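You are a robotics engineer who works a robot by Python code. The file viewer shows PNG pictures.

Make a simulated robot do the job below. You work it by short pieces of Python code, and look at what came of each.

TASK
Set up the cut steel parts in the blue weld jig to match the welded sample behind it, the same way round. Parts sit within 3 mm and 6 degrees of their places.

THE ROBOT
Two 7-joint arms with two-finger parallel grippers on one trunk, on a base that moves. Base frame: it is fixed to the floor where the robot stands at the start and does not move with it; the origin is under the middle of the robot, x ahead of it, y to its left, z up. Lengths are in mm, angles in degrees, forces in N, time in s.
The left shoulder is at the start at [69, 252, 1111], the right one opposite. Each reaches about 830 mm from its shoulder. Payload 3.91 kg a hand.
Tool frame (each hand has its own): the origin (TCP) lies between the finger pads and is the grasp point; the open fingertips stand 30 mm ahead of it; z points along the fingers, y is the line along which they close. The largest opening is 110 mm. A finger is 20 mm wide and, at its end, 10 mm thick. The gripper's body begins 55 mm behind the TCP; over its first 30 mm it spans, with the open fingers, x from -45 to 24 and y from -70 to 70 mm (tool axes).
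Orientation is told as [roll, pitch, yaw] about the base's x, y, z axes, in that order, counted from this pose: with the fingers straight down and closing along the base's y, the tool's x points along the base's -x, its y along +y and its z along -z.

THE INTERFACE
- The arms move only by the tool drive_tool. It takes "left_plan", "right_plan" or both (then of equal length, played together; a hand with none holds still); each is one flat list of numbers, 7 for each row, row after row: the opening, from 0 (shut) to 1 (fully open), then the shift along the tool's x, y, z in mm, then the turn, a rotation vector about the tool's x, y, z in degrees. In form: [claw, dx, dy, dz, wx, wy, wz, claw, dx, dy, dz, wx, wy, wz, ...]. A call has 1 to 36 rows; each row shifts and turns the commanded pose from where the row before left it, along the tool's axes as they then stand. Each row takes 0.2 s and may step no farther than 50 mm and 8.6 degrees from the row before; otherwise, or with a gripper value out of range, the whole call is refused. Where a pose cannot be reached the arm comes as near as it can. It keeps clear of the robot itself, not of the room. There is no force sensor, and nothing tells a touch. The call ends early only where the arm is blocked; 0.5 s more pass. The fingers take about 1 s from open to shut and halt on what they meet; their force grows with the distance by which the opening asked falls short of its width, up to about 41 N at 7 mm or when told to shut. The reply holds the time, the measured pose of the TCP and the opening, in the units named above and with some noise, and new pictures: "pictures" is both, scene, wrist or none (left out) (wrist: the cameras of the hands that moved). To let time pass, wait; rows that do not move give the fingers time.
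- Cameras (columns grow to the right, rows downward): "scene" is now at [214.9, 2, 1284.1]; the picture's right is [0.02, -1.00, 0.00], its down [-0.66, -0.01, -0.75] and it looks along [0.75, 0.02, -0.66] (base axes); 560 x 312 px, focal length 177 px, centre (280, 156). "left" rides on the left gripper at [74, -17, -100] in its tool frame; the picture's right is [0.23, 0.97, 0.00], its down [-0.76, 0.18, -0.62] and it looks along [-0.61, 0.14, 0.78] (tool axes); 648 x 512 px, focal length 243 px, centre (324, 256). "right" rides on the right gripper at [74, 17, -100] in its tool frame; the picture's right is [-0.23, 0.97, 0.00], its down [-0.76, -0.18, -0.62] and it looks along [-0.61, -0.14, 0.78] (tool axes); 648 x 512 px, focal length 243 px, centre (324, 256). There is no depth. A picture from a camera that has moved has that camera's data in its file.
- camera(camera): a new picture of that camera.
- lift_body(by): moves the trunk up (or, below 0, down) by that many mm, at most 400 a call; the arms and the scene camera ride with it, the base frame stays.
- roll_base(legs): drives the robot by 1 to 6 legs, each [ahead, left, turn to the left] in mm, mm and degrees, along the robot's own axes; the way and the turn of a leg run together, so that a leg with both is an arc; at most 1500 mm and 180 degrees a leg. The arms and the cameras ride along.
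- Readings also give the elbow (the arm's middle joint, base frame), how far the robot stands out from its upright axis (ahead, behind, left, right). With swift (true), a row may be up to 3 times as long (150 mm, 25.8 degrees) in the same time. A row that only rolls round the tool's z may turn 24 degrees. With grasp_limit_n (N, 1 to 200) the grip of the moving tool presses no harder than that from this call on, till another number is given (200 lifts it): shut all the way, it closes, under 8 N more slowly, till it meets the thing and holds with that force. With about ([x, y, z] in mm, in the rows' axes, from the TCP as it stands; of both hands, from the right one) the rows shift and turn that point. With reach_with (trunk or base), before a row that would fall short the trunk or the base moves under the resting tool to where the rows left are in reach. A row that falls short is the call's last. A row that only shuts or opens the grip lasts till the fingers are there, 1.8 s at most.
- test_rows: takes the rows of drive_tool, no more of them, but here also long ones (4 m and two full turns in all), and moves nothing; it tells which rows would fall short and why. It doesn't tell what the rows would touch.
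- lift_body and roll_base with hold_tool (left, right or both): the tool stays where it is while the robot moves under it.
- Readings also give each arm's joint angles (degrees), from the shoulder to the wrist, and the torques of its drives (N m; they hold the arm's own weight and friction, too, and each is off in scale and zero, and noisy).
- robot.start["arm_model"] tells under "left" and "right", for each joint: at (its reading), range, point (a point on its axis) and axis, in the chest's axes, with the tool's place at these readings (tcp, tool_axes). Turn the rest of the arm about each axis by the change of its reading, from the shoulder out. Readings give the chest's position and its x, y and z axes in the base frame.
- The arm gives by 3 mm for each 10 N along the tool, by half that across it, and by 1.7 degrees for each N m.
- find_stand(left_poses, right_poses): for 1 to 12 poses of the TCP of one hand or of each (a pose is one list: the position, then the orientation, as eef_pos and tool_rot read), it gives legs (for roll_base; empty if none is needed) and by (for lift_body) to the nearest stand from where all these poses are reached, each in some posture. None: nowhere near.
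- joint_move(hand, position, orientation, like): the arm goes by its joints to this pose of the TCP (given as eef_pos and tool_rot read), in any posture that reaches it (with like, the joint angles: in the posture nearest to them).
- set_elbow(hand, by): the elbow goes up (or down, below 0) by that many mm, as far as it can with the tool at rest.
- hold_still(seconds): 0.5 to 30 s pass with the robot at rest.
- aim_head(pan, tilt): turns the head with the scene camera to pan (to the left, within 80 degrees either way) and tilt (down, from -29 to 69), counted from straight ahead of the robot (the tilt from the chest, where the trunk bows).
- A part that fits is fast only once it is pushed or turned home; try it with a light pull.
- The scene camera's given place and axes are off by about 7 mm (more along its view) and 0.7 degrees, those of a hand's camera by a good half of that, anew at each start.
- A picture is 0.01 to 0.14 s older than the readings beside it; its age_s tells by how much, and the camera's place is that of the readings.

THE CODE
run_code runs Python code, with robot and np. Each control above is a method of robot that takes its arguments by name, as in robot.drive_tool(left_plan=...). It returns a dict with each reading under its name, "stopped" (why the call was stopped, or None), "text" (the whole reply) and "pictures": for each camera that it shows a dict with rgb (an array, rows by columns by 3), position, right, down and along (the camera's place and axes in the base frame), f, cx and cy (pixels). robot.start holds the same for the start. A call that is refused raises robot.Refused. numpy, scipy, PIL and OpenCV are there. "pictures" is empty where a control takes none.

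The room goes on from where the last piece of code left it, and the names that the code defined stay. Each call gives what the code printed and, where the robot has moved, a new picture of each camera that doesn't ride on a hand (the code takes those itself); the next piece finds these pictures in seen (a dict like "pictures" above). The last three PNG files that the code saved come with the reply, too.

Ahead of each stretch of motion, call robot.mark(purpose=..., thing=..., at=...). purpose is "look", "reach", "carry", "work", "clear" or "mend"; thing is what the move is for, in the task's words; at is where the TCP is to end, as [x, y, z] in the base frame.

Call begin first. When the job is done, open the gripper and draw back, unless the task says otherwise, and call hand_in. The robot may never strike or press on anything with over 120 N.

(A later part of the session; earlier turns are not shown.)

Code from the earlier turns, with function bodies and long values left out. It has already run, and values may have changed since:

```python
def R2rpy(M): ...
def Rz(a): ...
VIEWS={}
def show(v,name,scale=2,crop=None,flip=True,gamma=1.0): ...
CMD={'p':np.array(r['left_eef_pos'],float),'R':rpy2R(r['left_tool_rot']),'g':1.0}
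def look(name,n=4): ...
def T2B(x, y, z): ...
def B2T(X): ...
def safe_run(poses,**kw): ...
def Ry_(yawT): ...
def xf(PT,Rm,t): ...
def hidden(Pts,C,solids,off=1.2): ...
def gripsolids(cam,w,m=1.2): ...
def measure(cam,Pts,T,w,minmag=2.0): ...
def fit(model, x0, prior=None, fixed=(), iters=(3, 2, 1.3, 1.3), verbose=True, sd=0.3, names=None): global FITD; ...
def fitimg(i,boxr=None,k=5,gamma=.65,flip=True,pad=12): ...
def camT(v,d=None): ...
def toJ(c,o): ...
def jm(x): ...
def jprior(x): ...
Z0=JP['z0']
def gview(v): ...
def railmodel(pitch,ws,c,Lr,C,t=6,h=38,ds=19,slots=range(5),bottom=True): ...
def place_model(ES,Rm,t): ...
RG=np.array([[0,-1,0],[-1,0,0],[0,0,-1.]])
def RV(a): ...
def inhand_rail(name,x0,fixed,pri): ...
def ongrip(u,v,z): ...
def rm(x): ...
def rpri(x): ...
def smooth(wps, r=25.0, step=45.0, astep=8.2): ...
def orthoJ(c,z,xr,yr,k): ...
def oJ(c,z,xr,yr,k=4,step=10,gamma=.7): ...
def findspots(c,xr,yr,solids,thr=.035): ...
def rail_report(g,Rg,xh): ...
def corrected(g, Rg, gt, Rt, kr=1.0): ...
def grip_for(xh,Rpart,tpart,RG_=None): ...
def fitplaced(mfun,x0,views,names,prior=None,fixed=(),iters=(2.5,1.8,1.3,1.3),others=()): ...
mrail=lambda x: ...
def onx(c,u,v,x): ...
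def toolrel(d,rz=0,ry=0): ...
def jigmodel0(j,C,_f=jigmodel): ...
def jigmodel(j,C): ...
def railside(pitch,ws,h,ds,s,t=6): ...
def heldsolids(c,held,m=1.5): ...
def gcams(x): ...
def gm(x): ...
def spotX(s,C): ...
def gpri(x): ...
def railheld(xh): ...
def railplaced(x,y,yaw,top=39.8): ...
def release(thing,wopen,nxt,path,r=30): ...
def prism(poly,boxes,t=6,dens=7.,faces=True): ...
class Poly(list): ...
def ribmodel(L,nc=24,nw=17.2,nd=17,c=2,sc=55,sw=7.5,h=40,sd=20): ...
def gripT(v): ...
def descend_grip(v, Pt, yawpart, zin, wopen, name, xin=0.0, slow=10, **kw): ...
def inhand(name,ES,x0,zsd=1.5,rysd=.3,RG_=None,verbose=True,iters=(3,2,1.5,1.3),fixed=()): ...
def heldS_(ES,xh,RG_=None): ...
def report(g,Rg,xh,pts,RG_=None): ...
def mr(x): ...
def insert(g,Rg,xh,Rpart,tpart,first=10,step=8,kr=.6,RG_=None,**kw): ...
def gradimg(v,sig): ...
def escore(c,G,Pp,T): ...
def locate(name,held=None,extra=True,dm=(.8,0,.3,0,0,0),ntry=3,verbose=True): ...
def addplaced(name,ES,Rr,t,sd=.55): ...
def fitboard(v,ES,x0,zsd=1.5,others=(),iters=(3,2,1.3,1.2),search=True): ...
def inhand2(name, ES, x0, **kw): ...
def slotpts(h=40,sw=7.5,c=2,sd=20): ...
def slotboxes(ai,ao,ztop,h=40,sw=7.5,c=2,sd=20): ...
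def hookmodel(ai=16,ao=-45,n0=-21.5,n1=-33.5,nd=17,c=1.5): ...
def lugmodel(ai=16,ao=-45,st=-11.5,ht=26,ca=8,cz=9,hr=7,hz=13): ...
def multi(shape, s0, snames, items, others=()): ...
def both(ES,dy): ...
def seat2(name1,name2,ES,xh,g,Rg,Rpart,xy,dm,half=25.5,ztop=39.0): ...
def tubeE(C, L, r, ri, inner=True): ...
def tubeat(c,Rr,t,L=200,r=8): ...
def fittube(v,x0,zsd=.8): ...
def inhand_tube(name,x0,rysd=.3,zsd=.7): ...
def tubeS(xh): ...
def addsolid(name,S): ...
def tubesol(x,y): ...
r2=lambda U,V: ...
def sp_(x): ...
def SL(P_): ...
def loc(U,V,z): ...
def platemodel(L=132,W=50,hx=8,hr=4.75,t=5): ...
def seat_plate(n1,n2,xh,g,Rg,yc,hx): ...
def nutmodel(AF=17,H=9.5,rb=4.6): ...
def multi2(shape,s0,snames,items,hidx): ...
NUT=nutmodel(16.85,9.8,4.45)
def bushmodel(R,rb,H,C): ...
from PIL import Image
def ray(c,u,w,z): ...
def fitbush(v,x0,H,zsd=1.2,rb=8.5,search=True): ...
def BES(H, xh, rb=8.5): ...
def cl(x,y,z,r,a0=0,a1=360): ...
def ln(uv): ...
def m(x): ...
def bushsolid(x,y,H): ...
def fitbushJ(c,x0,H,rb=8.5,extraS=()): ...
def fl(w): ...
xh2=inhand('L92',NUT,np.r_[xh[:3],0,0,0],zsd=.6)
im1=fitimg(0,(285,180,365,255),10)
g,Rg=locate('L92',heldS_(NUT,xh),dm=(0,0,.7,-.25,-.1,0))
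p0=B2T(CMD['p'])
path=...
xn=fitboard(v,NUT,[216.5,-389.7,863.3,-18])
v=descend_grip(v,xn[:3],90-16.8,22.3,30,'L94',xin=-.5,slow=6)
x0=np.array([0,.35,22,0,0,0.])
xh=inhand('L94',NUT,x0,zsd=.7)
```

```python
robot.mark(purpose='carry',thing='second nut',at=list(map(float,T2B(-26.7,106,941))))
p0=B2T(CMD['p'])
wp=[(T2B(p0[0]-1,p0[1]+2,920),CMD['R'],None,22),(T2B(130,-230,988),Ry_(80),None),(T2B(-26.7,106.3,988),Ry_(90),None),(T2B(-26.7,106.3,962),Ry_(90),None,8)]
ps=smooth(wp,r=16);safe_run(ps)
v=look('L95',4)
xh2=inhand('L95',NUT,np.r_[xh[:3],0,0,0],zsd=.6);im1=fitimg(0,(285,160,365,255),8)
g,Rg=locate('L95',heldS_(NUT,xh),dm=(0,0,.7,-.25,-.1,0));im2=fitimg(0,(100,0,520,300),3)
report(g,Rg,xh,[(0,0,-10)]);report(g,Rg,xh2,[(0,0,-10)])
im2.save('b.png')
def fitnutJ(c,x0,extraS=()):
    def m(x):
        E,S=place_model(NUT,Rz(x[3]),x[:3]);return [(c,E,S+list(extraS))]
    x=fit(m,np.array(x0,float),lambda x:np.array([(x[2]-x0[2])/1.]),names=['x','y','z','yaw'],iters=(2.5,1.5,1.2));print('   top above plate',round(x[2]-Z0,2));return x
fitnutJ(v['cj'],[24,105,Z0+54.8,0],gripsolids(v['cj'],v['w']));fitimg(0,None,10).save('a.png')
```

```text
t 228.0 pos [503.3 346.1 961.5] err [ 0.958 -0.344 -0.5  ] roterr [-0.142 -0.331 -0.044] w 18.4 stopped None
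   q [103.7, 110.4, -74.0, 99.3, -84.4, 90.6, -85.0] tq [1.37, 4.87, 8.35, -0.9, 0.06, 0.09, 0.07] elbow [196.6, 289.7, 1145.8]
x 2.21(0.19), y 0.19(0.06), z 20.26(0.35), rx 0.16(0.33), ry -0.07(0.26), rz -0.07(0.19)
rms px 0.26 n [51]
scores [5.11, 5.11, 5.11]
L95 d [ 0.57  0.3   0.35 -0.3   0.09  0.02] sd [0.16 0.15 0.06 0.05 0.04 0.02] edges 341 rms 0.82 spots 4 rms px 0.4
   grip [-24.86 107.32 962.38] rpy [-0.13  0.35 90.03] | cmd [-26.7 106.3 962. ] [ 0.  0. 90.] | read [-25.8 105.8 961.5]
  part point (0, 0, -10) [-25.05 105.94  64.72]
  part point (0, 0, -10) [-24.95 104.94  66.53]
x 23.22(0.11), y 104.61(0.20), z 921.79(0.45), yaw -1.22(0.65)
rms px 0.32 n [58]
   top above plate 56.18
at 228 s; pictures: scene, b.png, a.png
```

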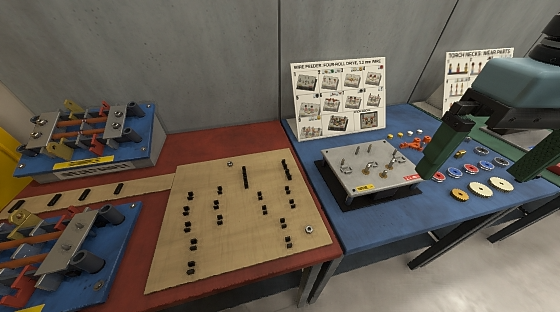

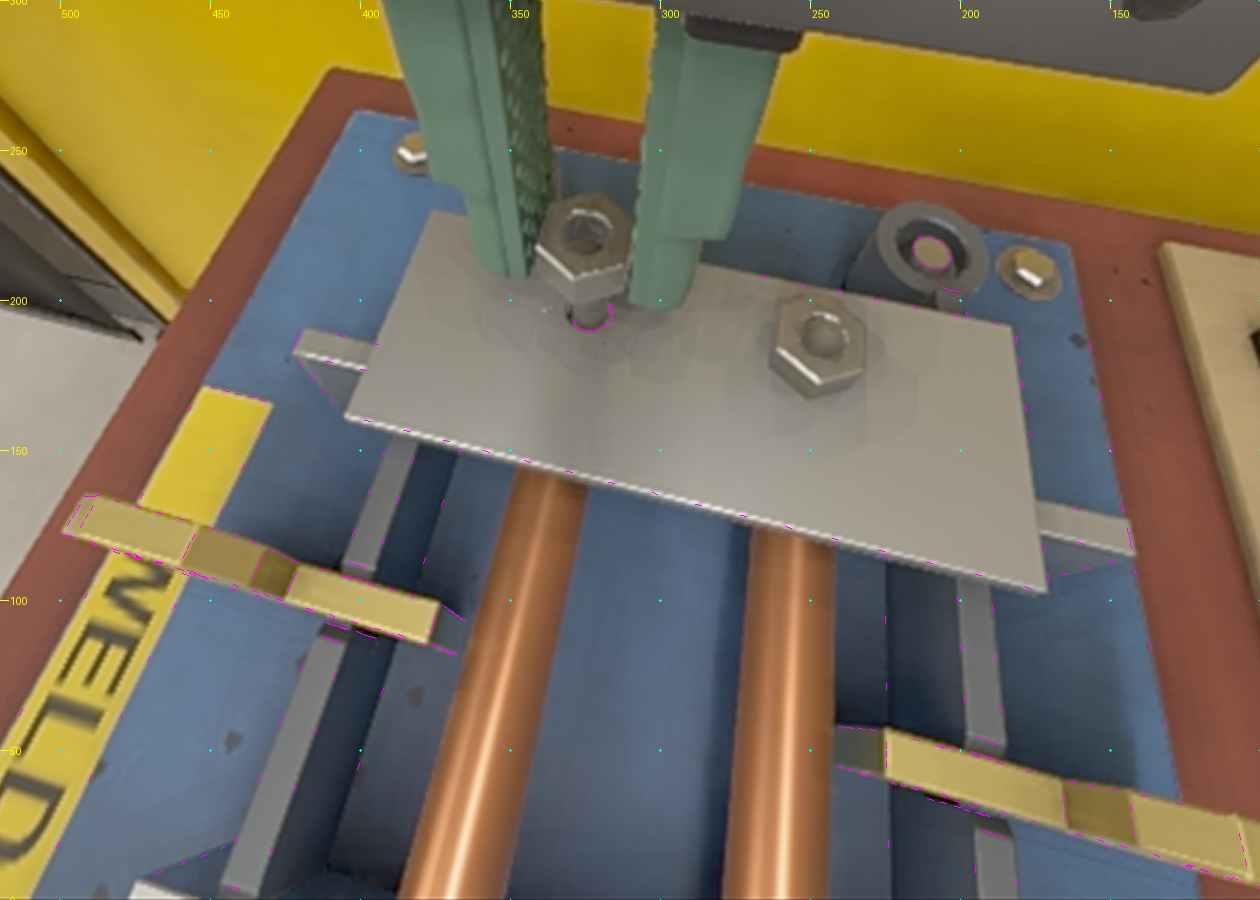

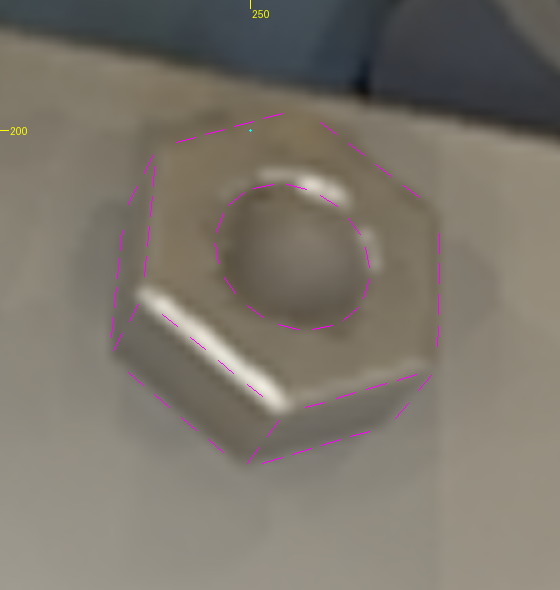

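```python
xh=np.array([1.6,.3,21.4,0,-.1,0])
insert(g,Rg,xh,Rz(0),[-24,104.9,Z0+54.3],first=4,step=5,kr=.4)
v=look('L96',4)
xh2=inhand('L96',NUT,np.r_[xh[:3],0,0,0],zsd=.6);im1=fitimg(0,(225,160,365,255),8)
g,Rg=locate('L96',heldS_(NUT,xh),dm=(0,0,.7,-.25,-.1,0))
report(g,Rg,xh,[(0,0,0),(0,0,-10)]);report(g,Rg,xh2,[(0,0,0)])
im1.save('a.png')
```

```text
move [  1.13  -0.72 -21.08] turn [ 0.1   0.05 -0.01]
t 229.3 pos [503.8 345.1 941.6] err [ 0.214 -0.84   0.678] roterr [-0.132 -0.385  0.068] w 18.4 stopped None
   q [102.4, 110.2, -76.7, 99.7, -84.8, 86.6, -84.7] tq [-0.24, 3.68, 7.38, -0.3, 0.54, 0.46, 0.07] elbow [199.8, 289.3, 1145.6]
x 1.91(0.21), y -0.08(0.07), z 20.26(0.39), rx -0.21(0.35), ry -0.25(0.27), rz -0.03(0.19)
rms px 0.41 n [48]
scores [4.9, 4.89, 4.88]
L96 d [ 0.66 -0.4   0.85 -0.1   0.16  0.05] sd [0.13 0.12 0.05 0.05 0.04 0.02] edges 295 rms 0.74 spots 4 rms px 0.53
   grip [-23.73 105.97 941.69] rpy [-0.2   0.15 90.04] | cmd [-25.57 105.58 940.92] [ 0.05 -0.1  89.99] | read [-25.5 104.7 941.6]
  part point (0, 0, 0) [-23.95 104.31  54.69]
  part point (0, 0, -10) [-23.92 104.3   44.69]
  part point (0, 0, 0) [-23.57 104.    55.83]
at 229 s; pictures: scene, a.png
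```

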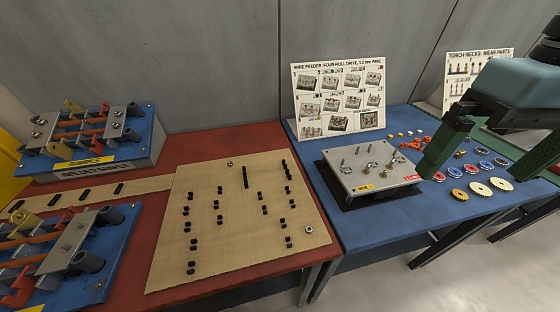

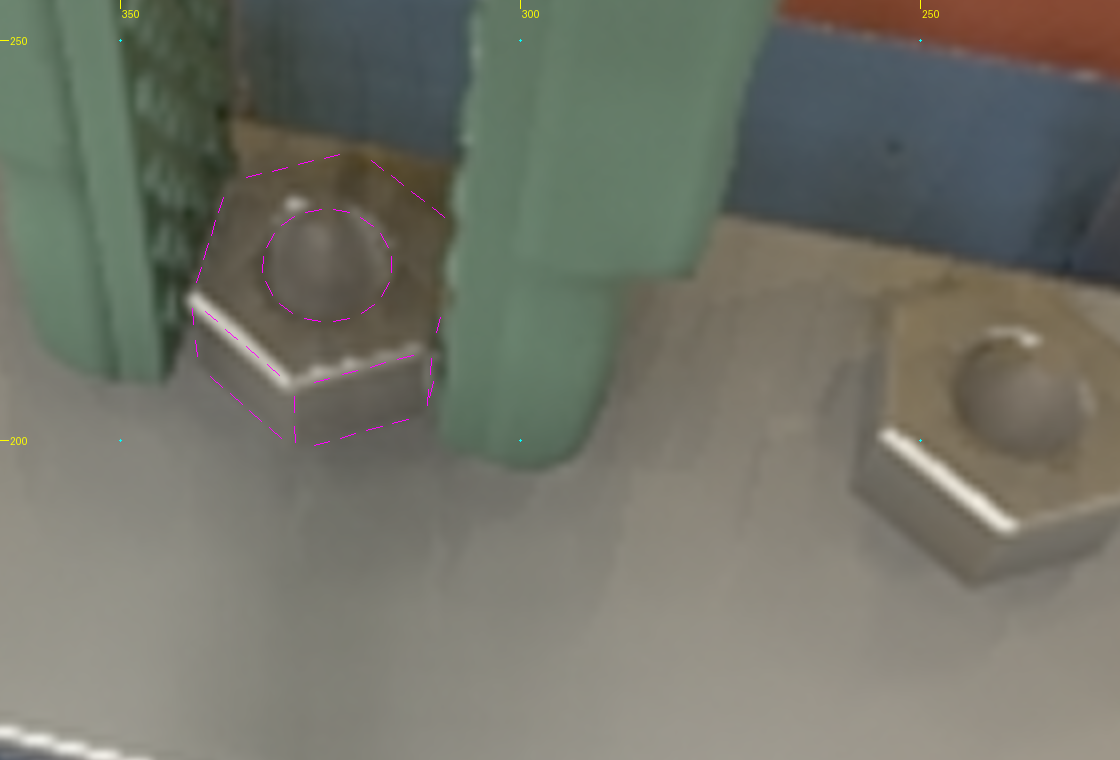

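```python
addsolid('nutNL',place_model(NUT,np.eye(3),np.array([-24,105,Z0+54.8]))[1])
p0=B2T(CMD['p'])
path=[(T2B(p0[0],p0[1],962),Ry_(90),30,15),(T2B(p0[0],p0[1],988),Ry_(90),30,40),(T2B(120,-230,982),Ry_(90),30),(T2B(204.5,-432.5,935),Ry_(89.3),30),(T2B(204.5,-432.5,912),Ry_(89.3),30,25),(T2B(204.5,-432.5,897),Ry_(89.3),30,8)]
r=release('second nut',29,'third nut',path,r=20)
v=look('L97',4);print(gripT(v)[0],R2rpy(gripT(v)[1]),gripT(v)[0]-B2T(v['cp']))
xn=fitboard(v,NUT,[206.5,-432.3,863.3,-.5]);fitimg(0,None,10).save('a.png')
```

```text
t 233.9 pos [ 828.8 -141.2  898.6] err [ 0.562 -0.253  1.6  ] roterr [-0.012 -0.51   0.156] w 29.3 stopped None
   q [108.9, 23.1, -73.7, 61.2, -104.4, 95.7, -39.2] tq [20.84, -0.16, 7.18, 1.52, 0.0, 0.07, 0.04] elbow [579.8, 38.7, 1063.8]
[ 207.013 -430.943  897.703] [-0.485 -0.034 89.627] [2.513 1.557 0.703]
search (np.float64(-0.5), np.float64(0.0), -1) 3.75
x 206.07(0.07), y -431.94(0.24), z 861.49(0.50), yaw 4.77(0.66), tilt 0.01(0.12)
rms px 0.33 n [57]
at 234 s; pictures: scene, a.png
```

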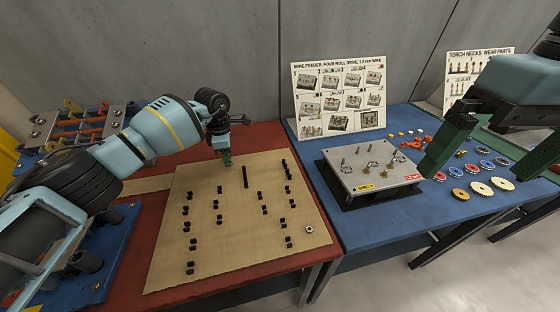

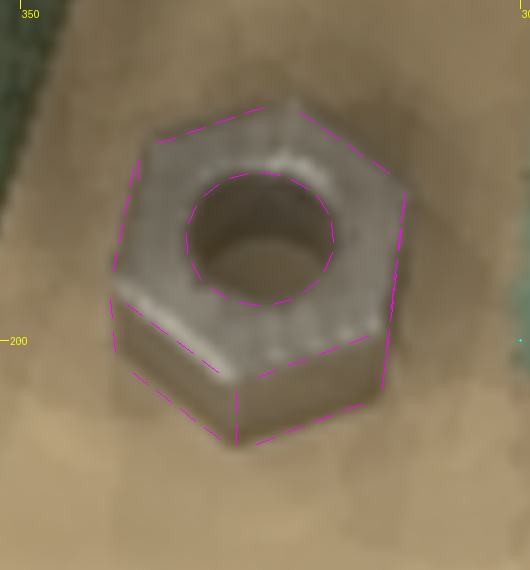

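```python
robot.mark(purpose='reach',thing='third nut',at=list(map(float,T2B(204,-433,883.5))))
v=descend_grip(v,xn[:3],90+2.5,22.5,30,'L98',xin=-1,slow=6);print(v['w'])
def innut(name,x0,zsd=.6):
    c=gview(VIEWS[name]);gs=gripsolids(c,VIEWS[name]['w'],.3);x0=np.array(x0[:6],float)
    def m(x):
        E,S=place_model(NUT,RV(x[3:6])@RG,x[:3]);return [(c,E,S+gs)]
    return fit(m,x0,lambda x:np.array([(x[2]-x0[2])/zsd,x[4]/.3,x[5]/5.,x[3]/.3]),names=['x','y','z','rx','ry','rz'],iters=(3,2,1.5,1.3))
xh=innut('L98',[0,.35,22,0,0,0.]);fitimg(0,(285,185,365,255),11).save('a.png')
print(gripT(v)[0]-B2T(v['cp']))
for k,x0 in (('L88',[-.6,.35,21.7,0,0,0]),('L90',[-.6,.35,21.7,0,0,0]),('L94',[1.4,.35,21.7,0,0,0]),('L95',[1.4,.35,21.7,0,0,0])): print(k);innut(k,x0)
```

```text
part in grip [ 1.02  1.24 36.2 ] move [ -0.79  -2.01 -13.71] dyaw 2.87
t 235.3 pos [ 827.8 -144.   887.3] err [-0.031 -0.931  4.012] roterr [-0.108 -0.434 -0.317] w 18.2 stopped None
   q [107.9, 22.7, -74.0, 60.9, -105.0, 94.7, -36.5] tq [20.73, 0.66, 7.26, 1.34, -0.05, 0.14, 0.04] elbow [578.0, 35.5, 1054.6]
18.2
x -1.04(0.21), y 0.43(0.07), z 22.22(0.37), rx 0.00(0.28), ry -0.27(0.27), rz -0.26(0.81)
rms px 0.29 n [48]
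[1.797 0.448 3.128]
L88
x -0.65(0.21), y 0.51(0.07), z 22.00(0.38), rx 0.17(0.28), ry -0.21(0.27), rz 1.36(0.66)
rms px 0.33 n [51]
L90
x -0.35(0.21), y 0.11(0.07), z 20.98(0.37), rx 0.03(0.28), ry -0.00(0.27), rz 1.58(0.60)
rms px 0.3 n [49]
L94
x 1.35(0.20), y 0.28(0.06), z 21.87(0.36), rx 0.05(0.28), ry -0.35(0.27), rz -0.30(0.66)
rms px 0.3 n [51]
L95
x 2.29(0.19), y 0.18(0.06), z 20.09(0.35), rx 0.05(0.27), ry -0.05(0.26), rz -0.88(0.62)
rms px 0.26 n [51]
at 235 s; pictures: scene, a.png
```

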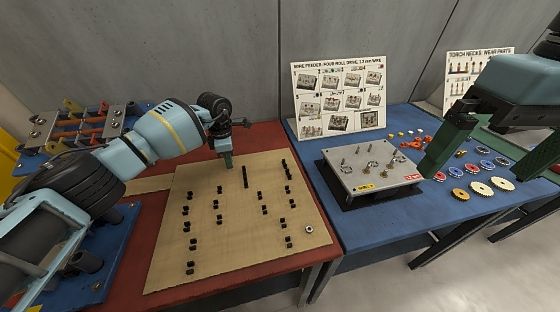

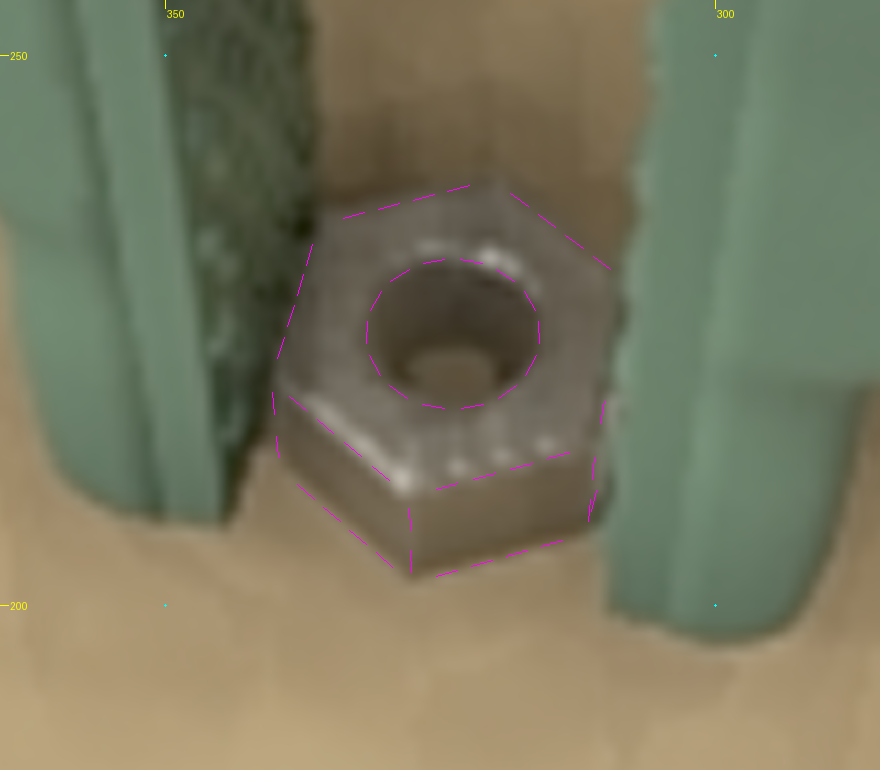

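```python
robot.mark(purpose='carry',thing='third nut',at=list(map(float,T2B(22,-106,941))))
p0=B2T(CMD['p'])
wp=[(T2B(p0[0]-1,p0[1]+2,920),CMD['R'],None,22),(T2B(100,-245,982),Ry_(91),None),(T2B(22.2,-107,984),Ry_(90),None),(T2B(22.2,-107,961),Ry_(90),None,8)]
ps=smooth(wp,r=16);safe_run(ps)
v=look('L99',4)
xh2=innut('L99',np.r_[xh[:3],0,0,0]);im1=fitimg(0,(285,160,365,255),8)
g,Rg=locate('L99',heldS_(NUT,xh),dm=(0,.3,.2,-.25,.1,0));im2=fitimg(0,(140,20,560,320),3)
report(g,Rg,xh,[(0,0,-10)]);report(g,Rg,xh2,[(0,0,-10)])
im2.save('b.png')
```

```text
t 238.3 pos [590.7 147.9 961.2] err [1.25  2.205 0.2  ] roterr [-0.277 -0.153 -0.144] w 18.2 stopped None
   q [100.0, 89.1, -64.0, 117.0, -86.8, 96.2, -46.6] tq [7.61, 4.76, 8.19, -0.83, -0.15, 0.11, -0.07] elbow [317.0, 289.4, 1113.9]
x -0.17(0.22), y 0.28(0.08), z 20.60(0.40), rx 0.04(0.28), ry -0.12(0.27), rz -0.95(0.65)
rms px 0.33 n [47]
scores [4.5, 4.5, 4.5]
L99 d [ 1.34 -0.92  1.22 -0.22  0.27 -0.07] sd [0.21 0.22 0.14 0.07 0.05 0.03] edges 251 rms 0.58 spots 0 rms px None
   grip [  25.28 -105.01  960.8 ] rpy [ 0.08  0.51 90.13] | cmd [  22.2 -107.   961. ] [ 0.  0. 90.] | read [  23.8 -105.1  961.2]
  part point (0, 0, -10) [  24.8  -104.22   62.97]
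  part point (0, 0, -10) [  24.96 -105.09   64.6 ]
at 238 s; pictures: scene, b.png
```

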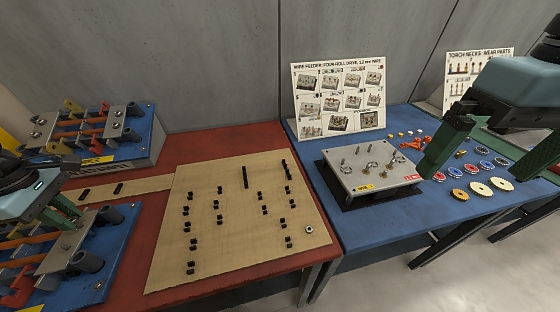

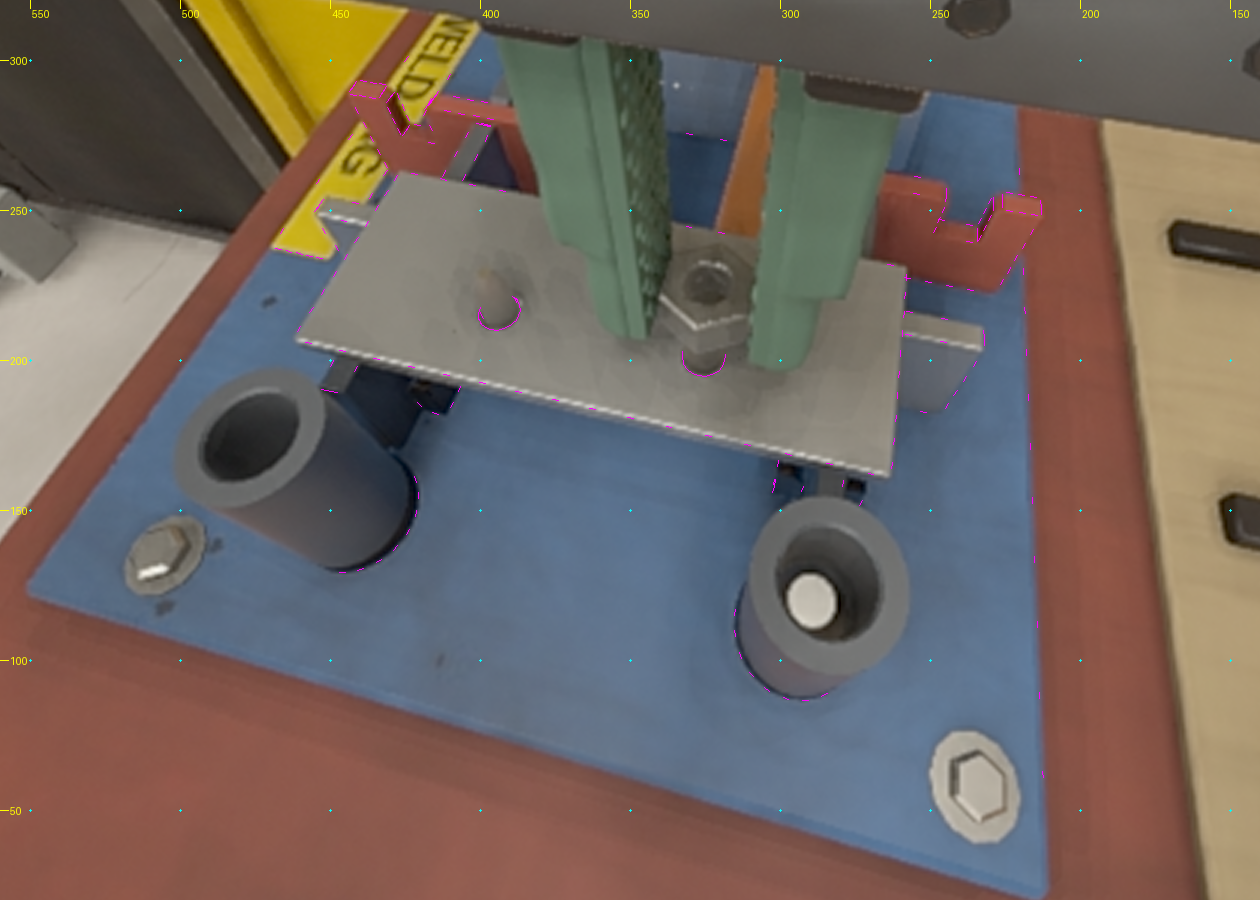

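```python
xh=np.array([-.7,.33,21.6,0,-.1,-.5])
insert(g,Rg,xh,Rz(0),[23.9,-104.7,Z0+54.2],first=3,step=5,kr=.5)
v=look('L100',4)
xh2=innut('L100',xh);im1=fitimg(0,(285,180,365,255),10)
g,Rg=locate('L100',heldS_(NUT,xh),dm=(0.5,0,.7,-.25,.1,0))
report(g,Rg,xh,[(0,0,0),(0,0,-10)]);report(g,Rg,xh2,[(0,0,0)])
im1.save('a.png')
```

```text
move [ -1.03  -0.27 -19.39] turn [ 0.21 -0.04 -0.32]
t 239.5 pos [588.4 146.8 941. ] err [-0.084  1.561 -0.61 ] roterr [-0.355 -0.327 -0.129] w 18.2 stopped None
   q [97.9, 89.5, -65.3, 117.9, -88.6, 93.1, -46.5] tq [7.12, 5.68, 8.58, -0.63, -0.02, 0.02, -0.06] elbow [316.3, 290.5, 1114.9]
x -0.99(0.23), y 0.34(0.08), z 22.17(0.43), rx 0.04(0.28), ry -0.24(0.27), rz -1.30(0.67)
rms px 0.36 n [43]
scores [4.57, 4.57, 4.57]
L100 d [ 0.37  0.43  0.57 -0.24  0.24 -0.04] sd [0.2  0.21 0.13 0.08 0.05 0.03] edges 206 rms 0.64 spots 0 rms px None
   grip [  23.84 -105.93  942.05] rpy [-0.13  0.23 89.89] | cmd [  21.17 -107.27  941.61] [-0.04 -0.21 89.68] | read [  21.4 -105.7  941. ]
  part point (0, 0, 0) [  23.56 -105.32   54.84]
  part point (0, 0, -10) [  23.58 -105.34   44.84]
  part point (0, 0, 0) [  23.56 -105.04   54.27]
at 240 s; pictures: scene, a.png
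```

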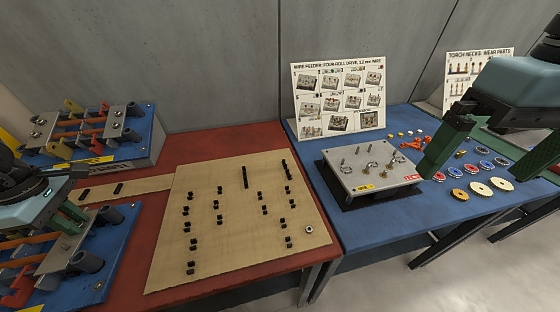

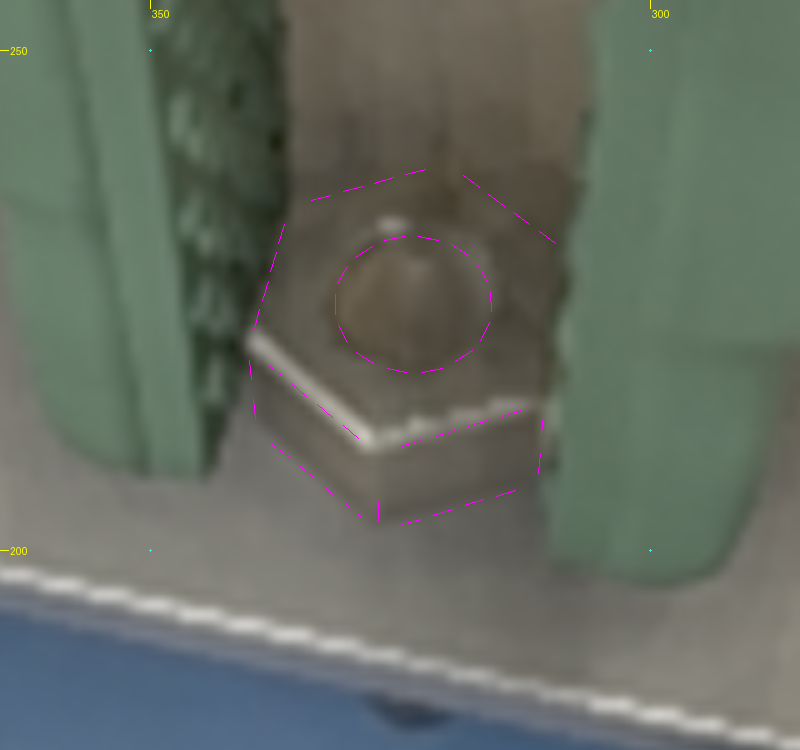

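```python
addsolid('nutFR',place_model(NUT,np.eye(3),np.array([24,-105,Z0+54.8]))[1])
p0=B2T(CMD['p'])
path=[(T2B(p0[0],p0[1],962),Ry_(90),30,15),(T2B(p0[0],p0[1],984),Ry_(90),30,40),(T2B(-5,-230,980),Ry_(98),30),(T2B(-88.7,-618.8,935),Ry_(123),30),(T2B(-88.7,-618.8,912),Ry_(123),30,25),(T2B(-88.7,-618.8,897),Ry_(123),30,8)]
r=release('third nut',29,'fourth nut',path,r=16)
v=look('L101',4);print(gripT(v)[0],R2rpy(gripT(v)[1]),gripT(v)[0]-B2T(v['cp']))
xn=fitboard(v,NUT,[-87.3,-618.2,863.5,33]);fitimg(0,None,10).save('a.png');show(v,'b.png',1.5)
```

```text
t 244.2 pos [ 573.5 -377.8  899.7] err [-0.582 -0.043  2.7  ] roterr [-0.363 -0.344 -0.145] w 29.5 stopped None
   q [111.8, 5.0, -86.3, 98.6, -96.9, 93.7, 51.5] tq [16.74, -0.53, 9.15, 0.35, -0.11, 0.15, -0.06] elbow [583.4, -71.1, 1075.2]
[ -88.76  -617.969  900.084] [  0.106   0.427 123.008] [-0.06   0.831  3.084]
search (np.float64(-1.0), np.float64(-0.5), 0) 3.66
x -88.02(0.18), y -618.73(0.18), z 864.46(0.51), yaw 34.80(0.67), tilt 0.03(0.12)
rms px 0.34 n [57]
at 244 s; pictures: scene, a.png, b.png
```

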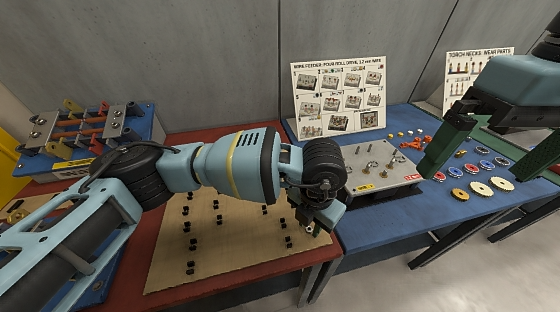

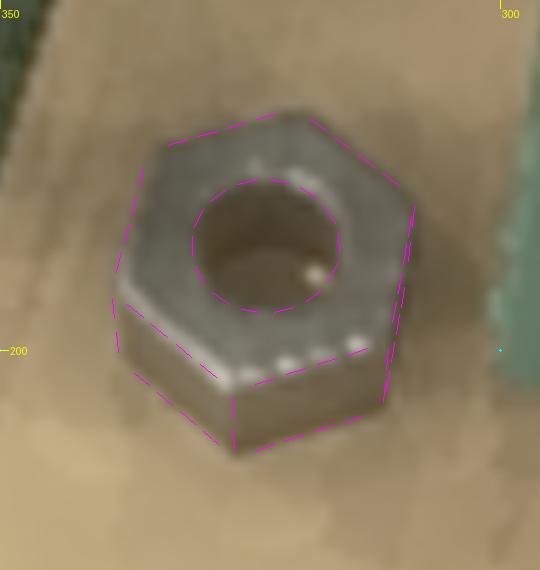

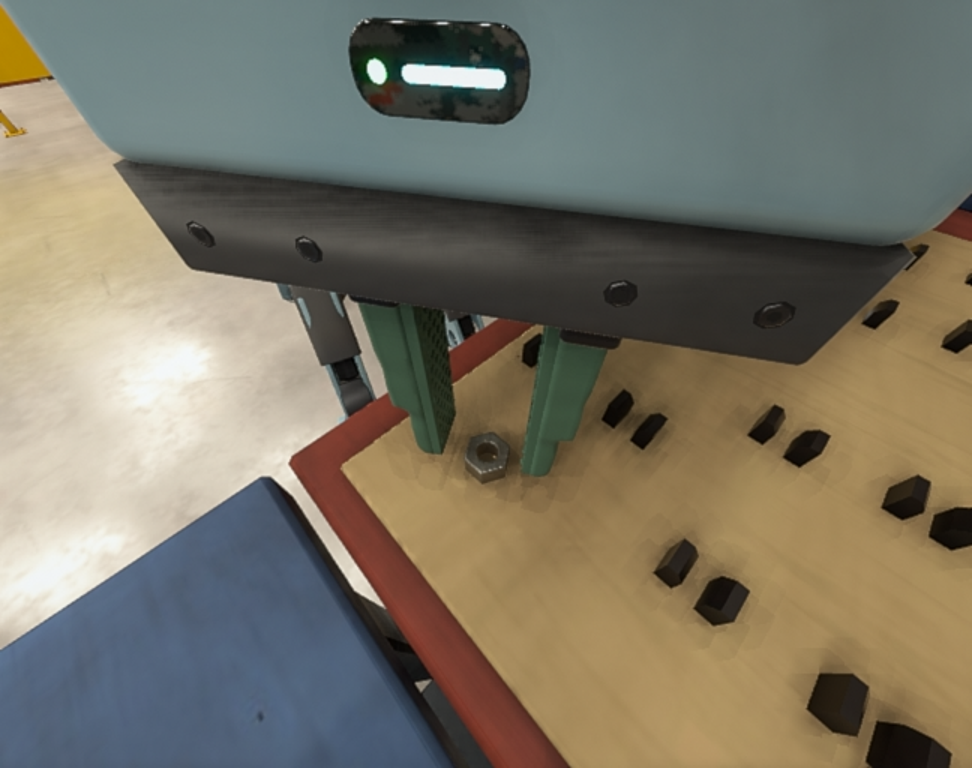

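```python
robot.mark(purpose='reach',thing='fourth nut',at=list(map(float,T2B(-88,-619.5,883.5))))
v=descend_grip(v,xn[:3],90+33.8,22.3,30,'L102',xin=-.5,slow=6);print(v['w'])
xh=innut('L102',[0,.35,22,0,0,0.]);fitimg(0,(285,185,365,255),11).save('a.png')
print(gripT(v)[0]-B2T(v['cp']))
```

```text
part in grip [ 0.78 -0.27 35.63] move [  1.25  -0.83 -13.32] dyaw 0.79
t 245.6 pos [ 576.2 -377.5  886.5] err [0.733 0.845 2.818] roterr [-0.427 -0.279  0.163] w 18.4 stopped None
   q [110.6, 5.0, -87.3, 98.0, -98.3, 92.7, 51.8] tq [16.42, -1.35, 8.93, 0.43, -0.05, 0.18, -0.06] elbow [581.2, -67.8, 1062.6]
18.4
x -0.24(0.20), y 0.22(0.07), z 21.24(0.36), rx 0.04(0.28), ry -0.27(0.27), rz 0.24(0.75)
rms px 0.25 n [49]
[1.263 1.584 2.728]
at 246 s; pictures: scene, a.png
```

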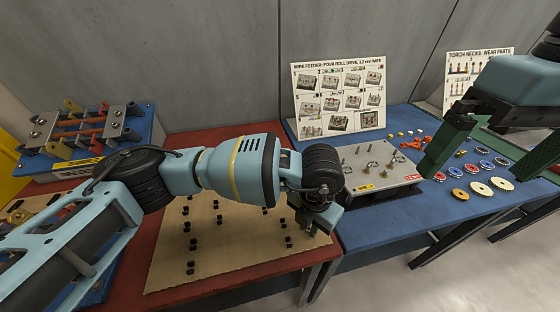

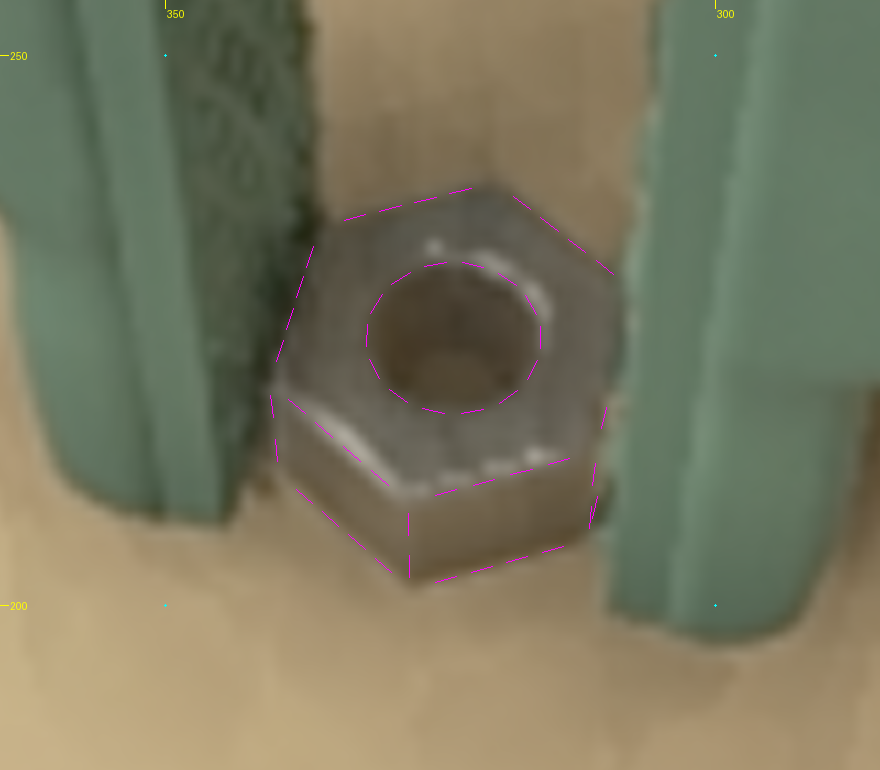

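```python
robot.mark(purpose='carry',thing='fourth nut',at=list(map(float,T2B(-26.7,-106.5,941))))
p0=B2T(CMD['p'])
wp=[(T2B(p0[0],p0[1]+2,920),CMD['R'],None,22),(T2B(-43,-245,982),Ry_(98),None),(T2B(-26.7,-106.8,984),Ry_(90),None),(T2B(-26.7,-106.8,962),Ry_(90),None,8)]
ps=smooth(wp,r=16);safe_run(ps)
v=look('L103',4)
xh2=innut('L103',np.r_[xh[:3],0,0,0]);im1=fitimg(0,(285,160,365,255),8)
g,Rg=locate('L103',heldS_(NUT,xh),dm=(0.5,0,.6,-.25,.1,0));im2=fitimg(0,(100,20,520,320),3)
report(g,Rg,xh,[(0,0,-10)]);report(g,Rg,xh2,[(0,0,-10)])
im2.save('b.png')
fitnutJ(v['cj'],[24,-105,Z0+54.8,0],gripsolids(v['cj'],v['w']))
```

```text
t 249.1 pos [543.1 135.9 963.5] err [ 1.761 -1.043  1.5  ] roterr [-0.043 -0.313  0.056] w 18.3 stopped None
   q [108.1, 96.2, -71.5, 127.3, -84.6, 95.1, -43.1] tq [5.27, 2.83, 7.91, -0.36, -0.05, 0.04, 0.04] elbow [277.6, 293.4, 1123.9]
x 0.64(0.21), y -0.03(0.08), z 19.99(0.38), rx 0.04(0.28), ry -0.18(0.26), rz -0.54(0.63)
rms px 0.32 n [46]
scores [4.51, 4.51, 4.51]
L103 d [ 0.08  0.05  0.94 -0.4   0.04 -0.06] sd [0.24 0.24 0.16 0.08 0.06 0.03] edges 224 rms 0.65 spots 0 rms px None
   grip [ -24.28 -106.77  962.83] rpy [-0.25  0.37 90.11] | cmd [ -26.7 -106.8  962. ] [ 0.  0. 90.] | read [ -25.2 -108.1  963.5]
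  part point (0, 0, -10) [ -24.35 -106.68   65.99]
  part point (0, 0, -10) [ -24.11 -107.57   67.24]
x 23.26(0.11), y -106.03(0.21), z 921.92(0.45), yaw -0.90(0.65)
rms px 0.27 n [56]
   top above plate 56.32
at 249 s; pictures: scene, b.png
```

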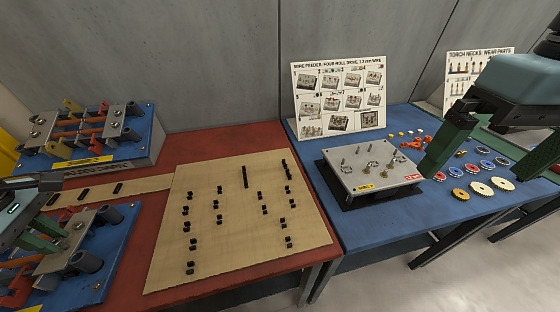

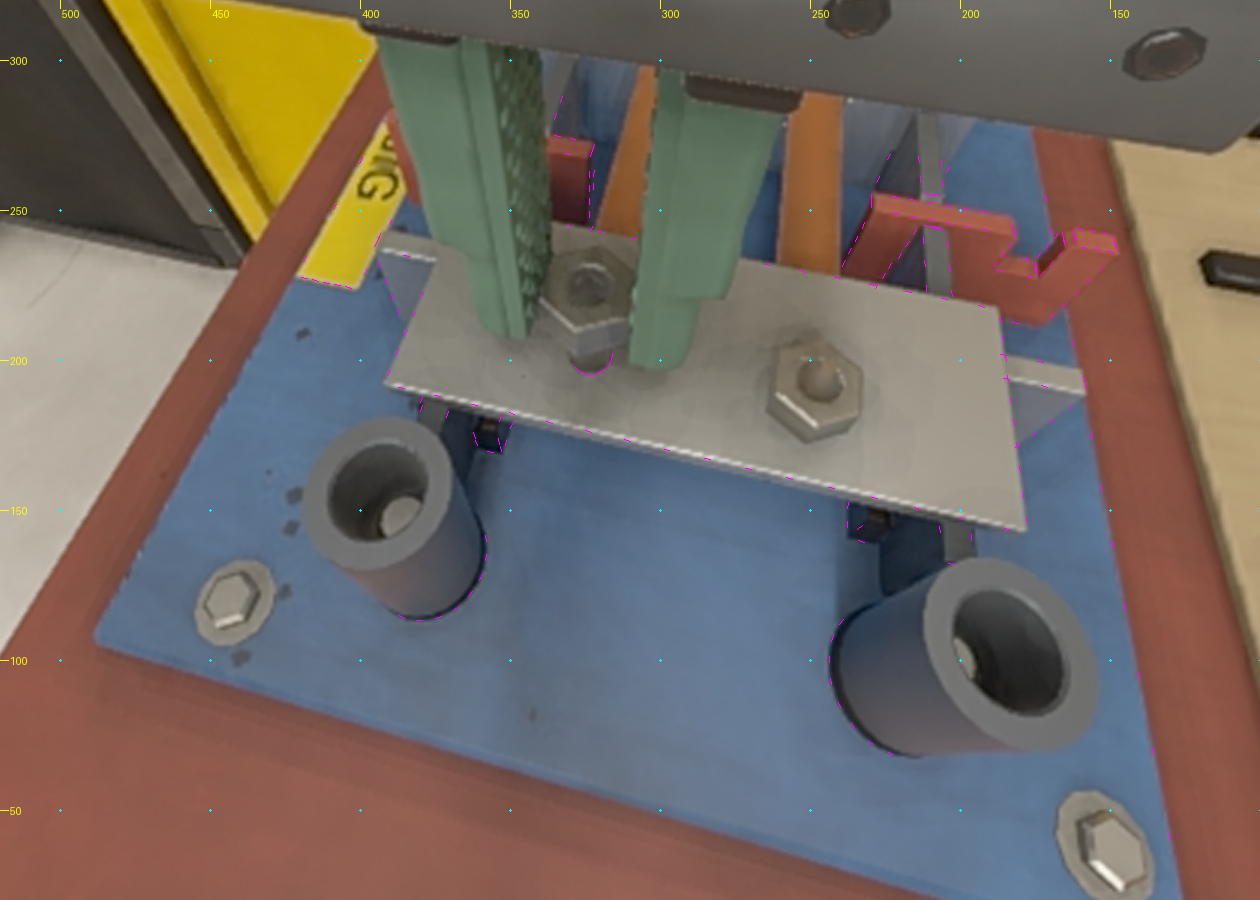

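```python
xh=np.array([-.2,.25,21.3,0,-.1,0])
insert(g,Rg,xh,Rz(0),[-24,-104.8,Z0+54.2],first=3,step=5,kr=.4)
v=look('L104',4)
xh2=innut('L104',xh);im1=fitimg(0,(225,160,365,255),8)
g,Rg=locate('L104',heldS_(NUT,xh),dm=(0.5,0,.7,-.25,.1,0))
report(g,Rg,xh,[(0,0,0),(0,0,-10)]);report(g,Rg,xh2,[(0,0,0)])
im1.save('a.png')
```

```text
move [  0.47   1.87 -21.73] turn [ 0.11  0.1  -0.05]
t 250.4 pos [543.1 138.1 941.6] err [ 1.639 -0.766  1.325] roterr [-0.227 -0.45   0.202] w 18.4 stopped None
   q [105.7, 96.9, -73.5, 127.5, -86.8, 91.3, -43.7] tq [4.47, 2.4, 7.55, -1.09, -0.1, 0.18, -0.02] elbow [273.3, 294.0, 1121.9]
x -0.38(0.23), y 0.06(0.08), z 21.48(0.42), rx -0.01(0.29), ry -0.11(0.27), rz -1.37(0.67)
rms px 0.38 n [42]
scores [4.6, 4.6, 4.6]
L104 d [ 0.56  0.33  1.21 -0.35 -0.02  0.05] sd [0.2  0.21 0.14 0.08 0.06 0.03] edges 186 rms 0.69 spots 0 rms px None
   grip [ -24.01 -104.69  942.02] rpy [-0.2   0.44 90.19] | cmd [ -26.23 -104.93  940.27] [ 0.1  -0.11 89.95] | read [ -24.8 -106.   941.6]
  part point (0, 0, 0) [ -24.19 -104.66   55.11]
  part point (0, 0, -10) [ -24.15 -104.71   45.11]
  part point (0, 0, 0) [ -23.99 -104.48   54.93]
at 250 s; pictures: scene, a.png
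```

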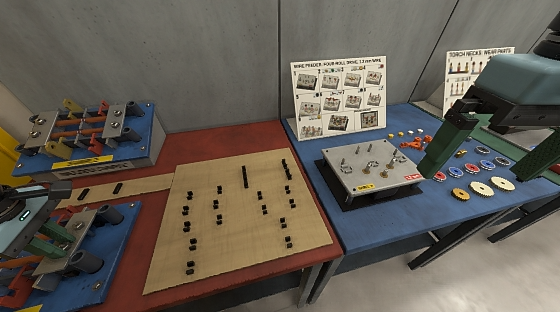

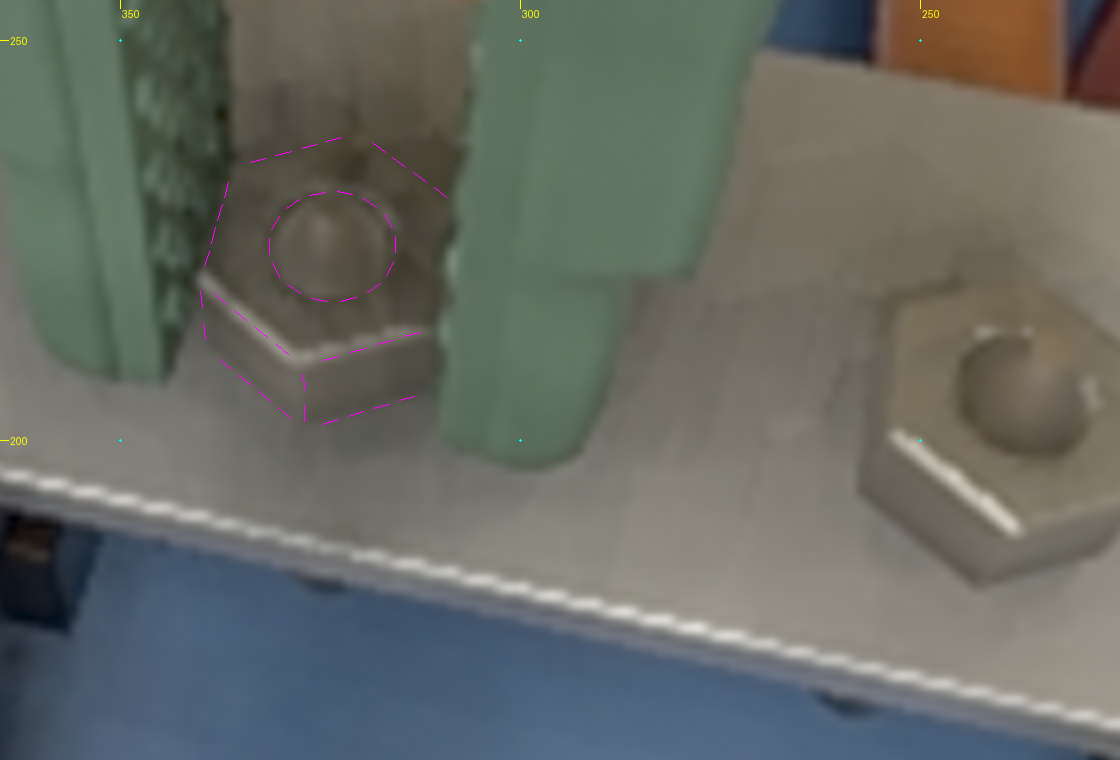

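```python
addsolid('nutNR',place_model(NUT,np.eye(3),np.array([-24,-105,Z0+54.8]))[1])
p0=B2T(CMD['p']);pe=T2B(-20,-70,1075)
robot.mark(purpose='clear',thing='fourth nut',at=list(map(float,pe)))
safe_run([(CMD['p'].copy(),CMD['R'].copy(),29/110)],verbose=False)
safe_run(smooth([(T2B(p0[0],p0[1],965),Ry_(90),30,15),(T2B(p0[0],p0[1],990),Ry_(90),40,30),(pe,Ry_(90),110,30)],r=20))
v=look('L105',8);show(v,'a.png',2.4,crop=(0,0,648,340))
s3=robot.camera(camera='scene')['pictures']['scene'];Image.fromarray(s3['rgb']).crop((0,80,200,312)).resize((1000,1160),Image.LANCZOS).save('b.png')
```

```text
t 252.8 pos [ 539.7  174.8 1076.3] err [-1.492  0.452  1.3  ] roterr [-0.16  -0.233  0.156] w 110.0 stopped None
   q [114.1, 93.3, -55.9, 116.4, -75.8, 115.5, -48.2] tq [4.53, 0.52, 7.22, -1.04, -0.15, 0.1, -0.04] elbow [291.0, 295.2, 1126.5]
at 253 s; pictures: scene, a.png, b.png
```

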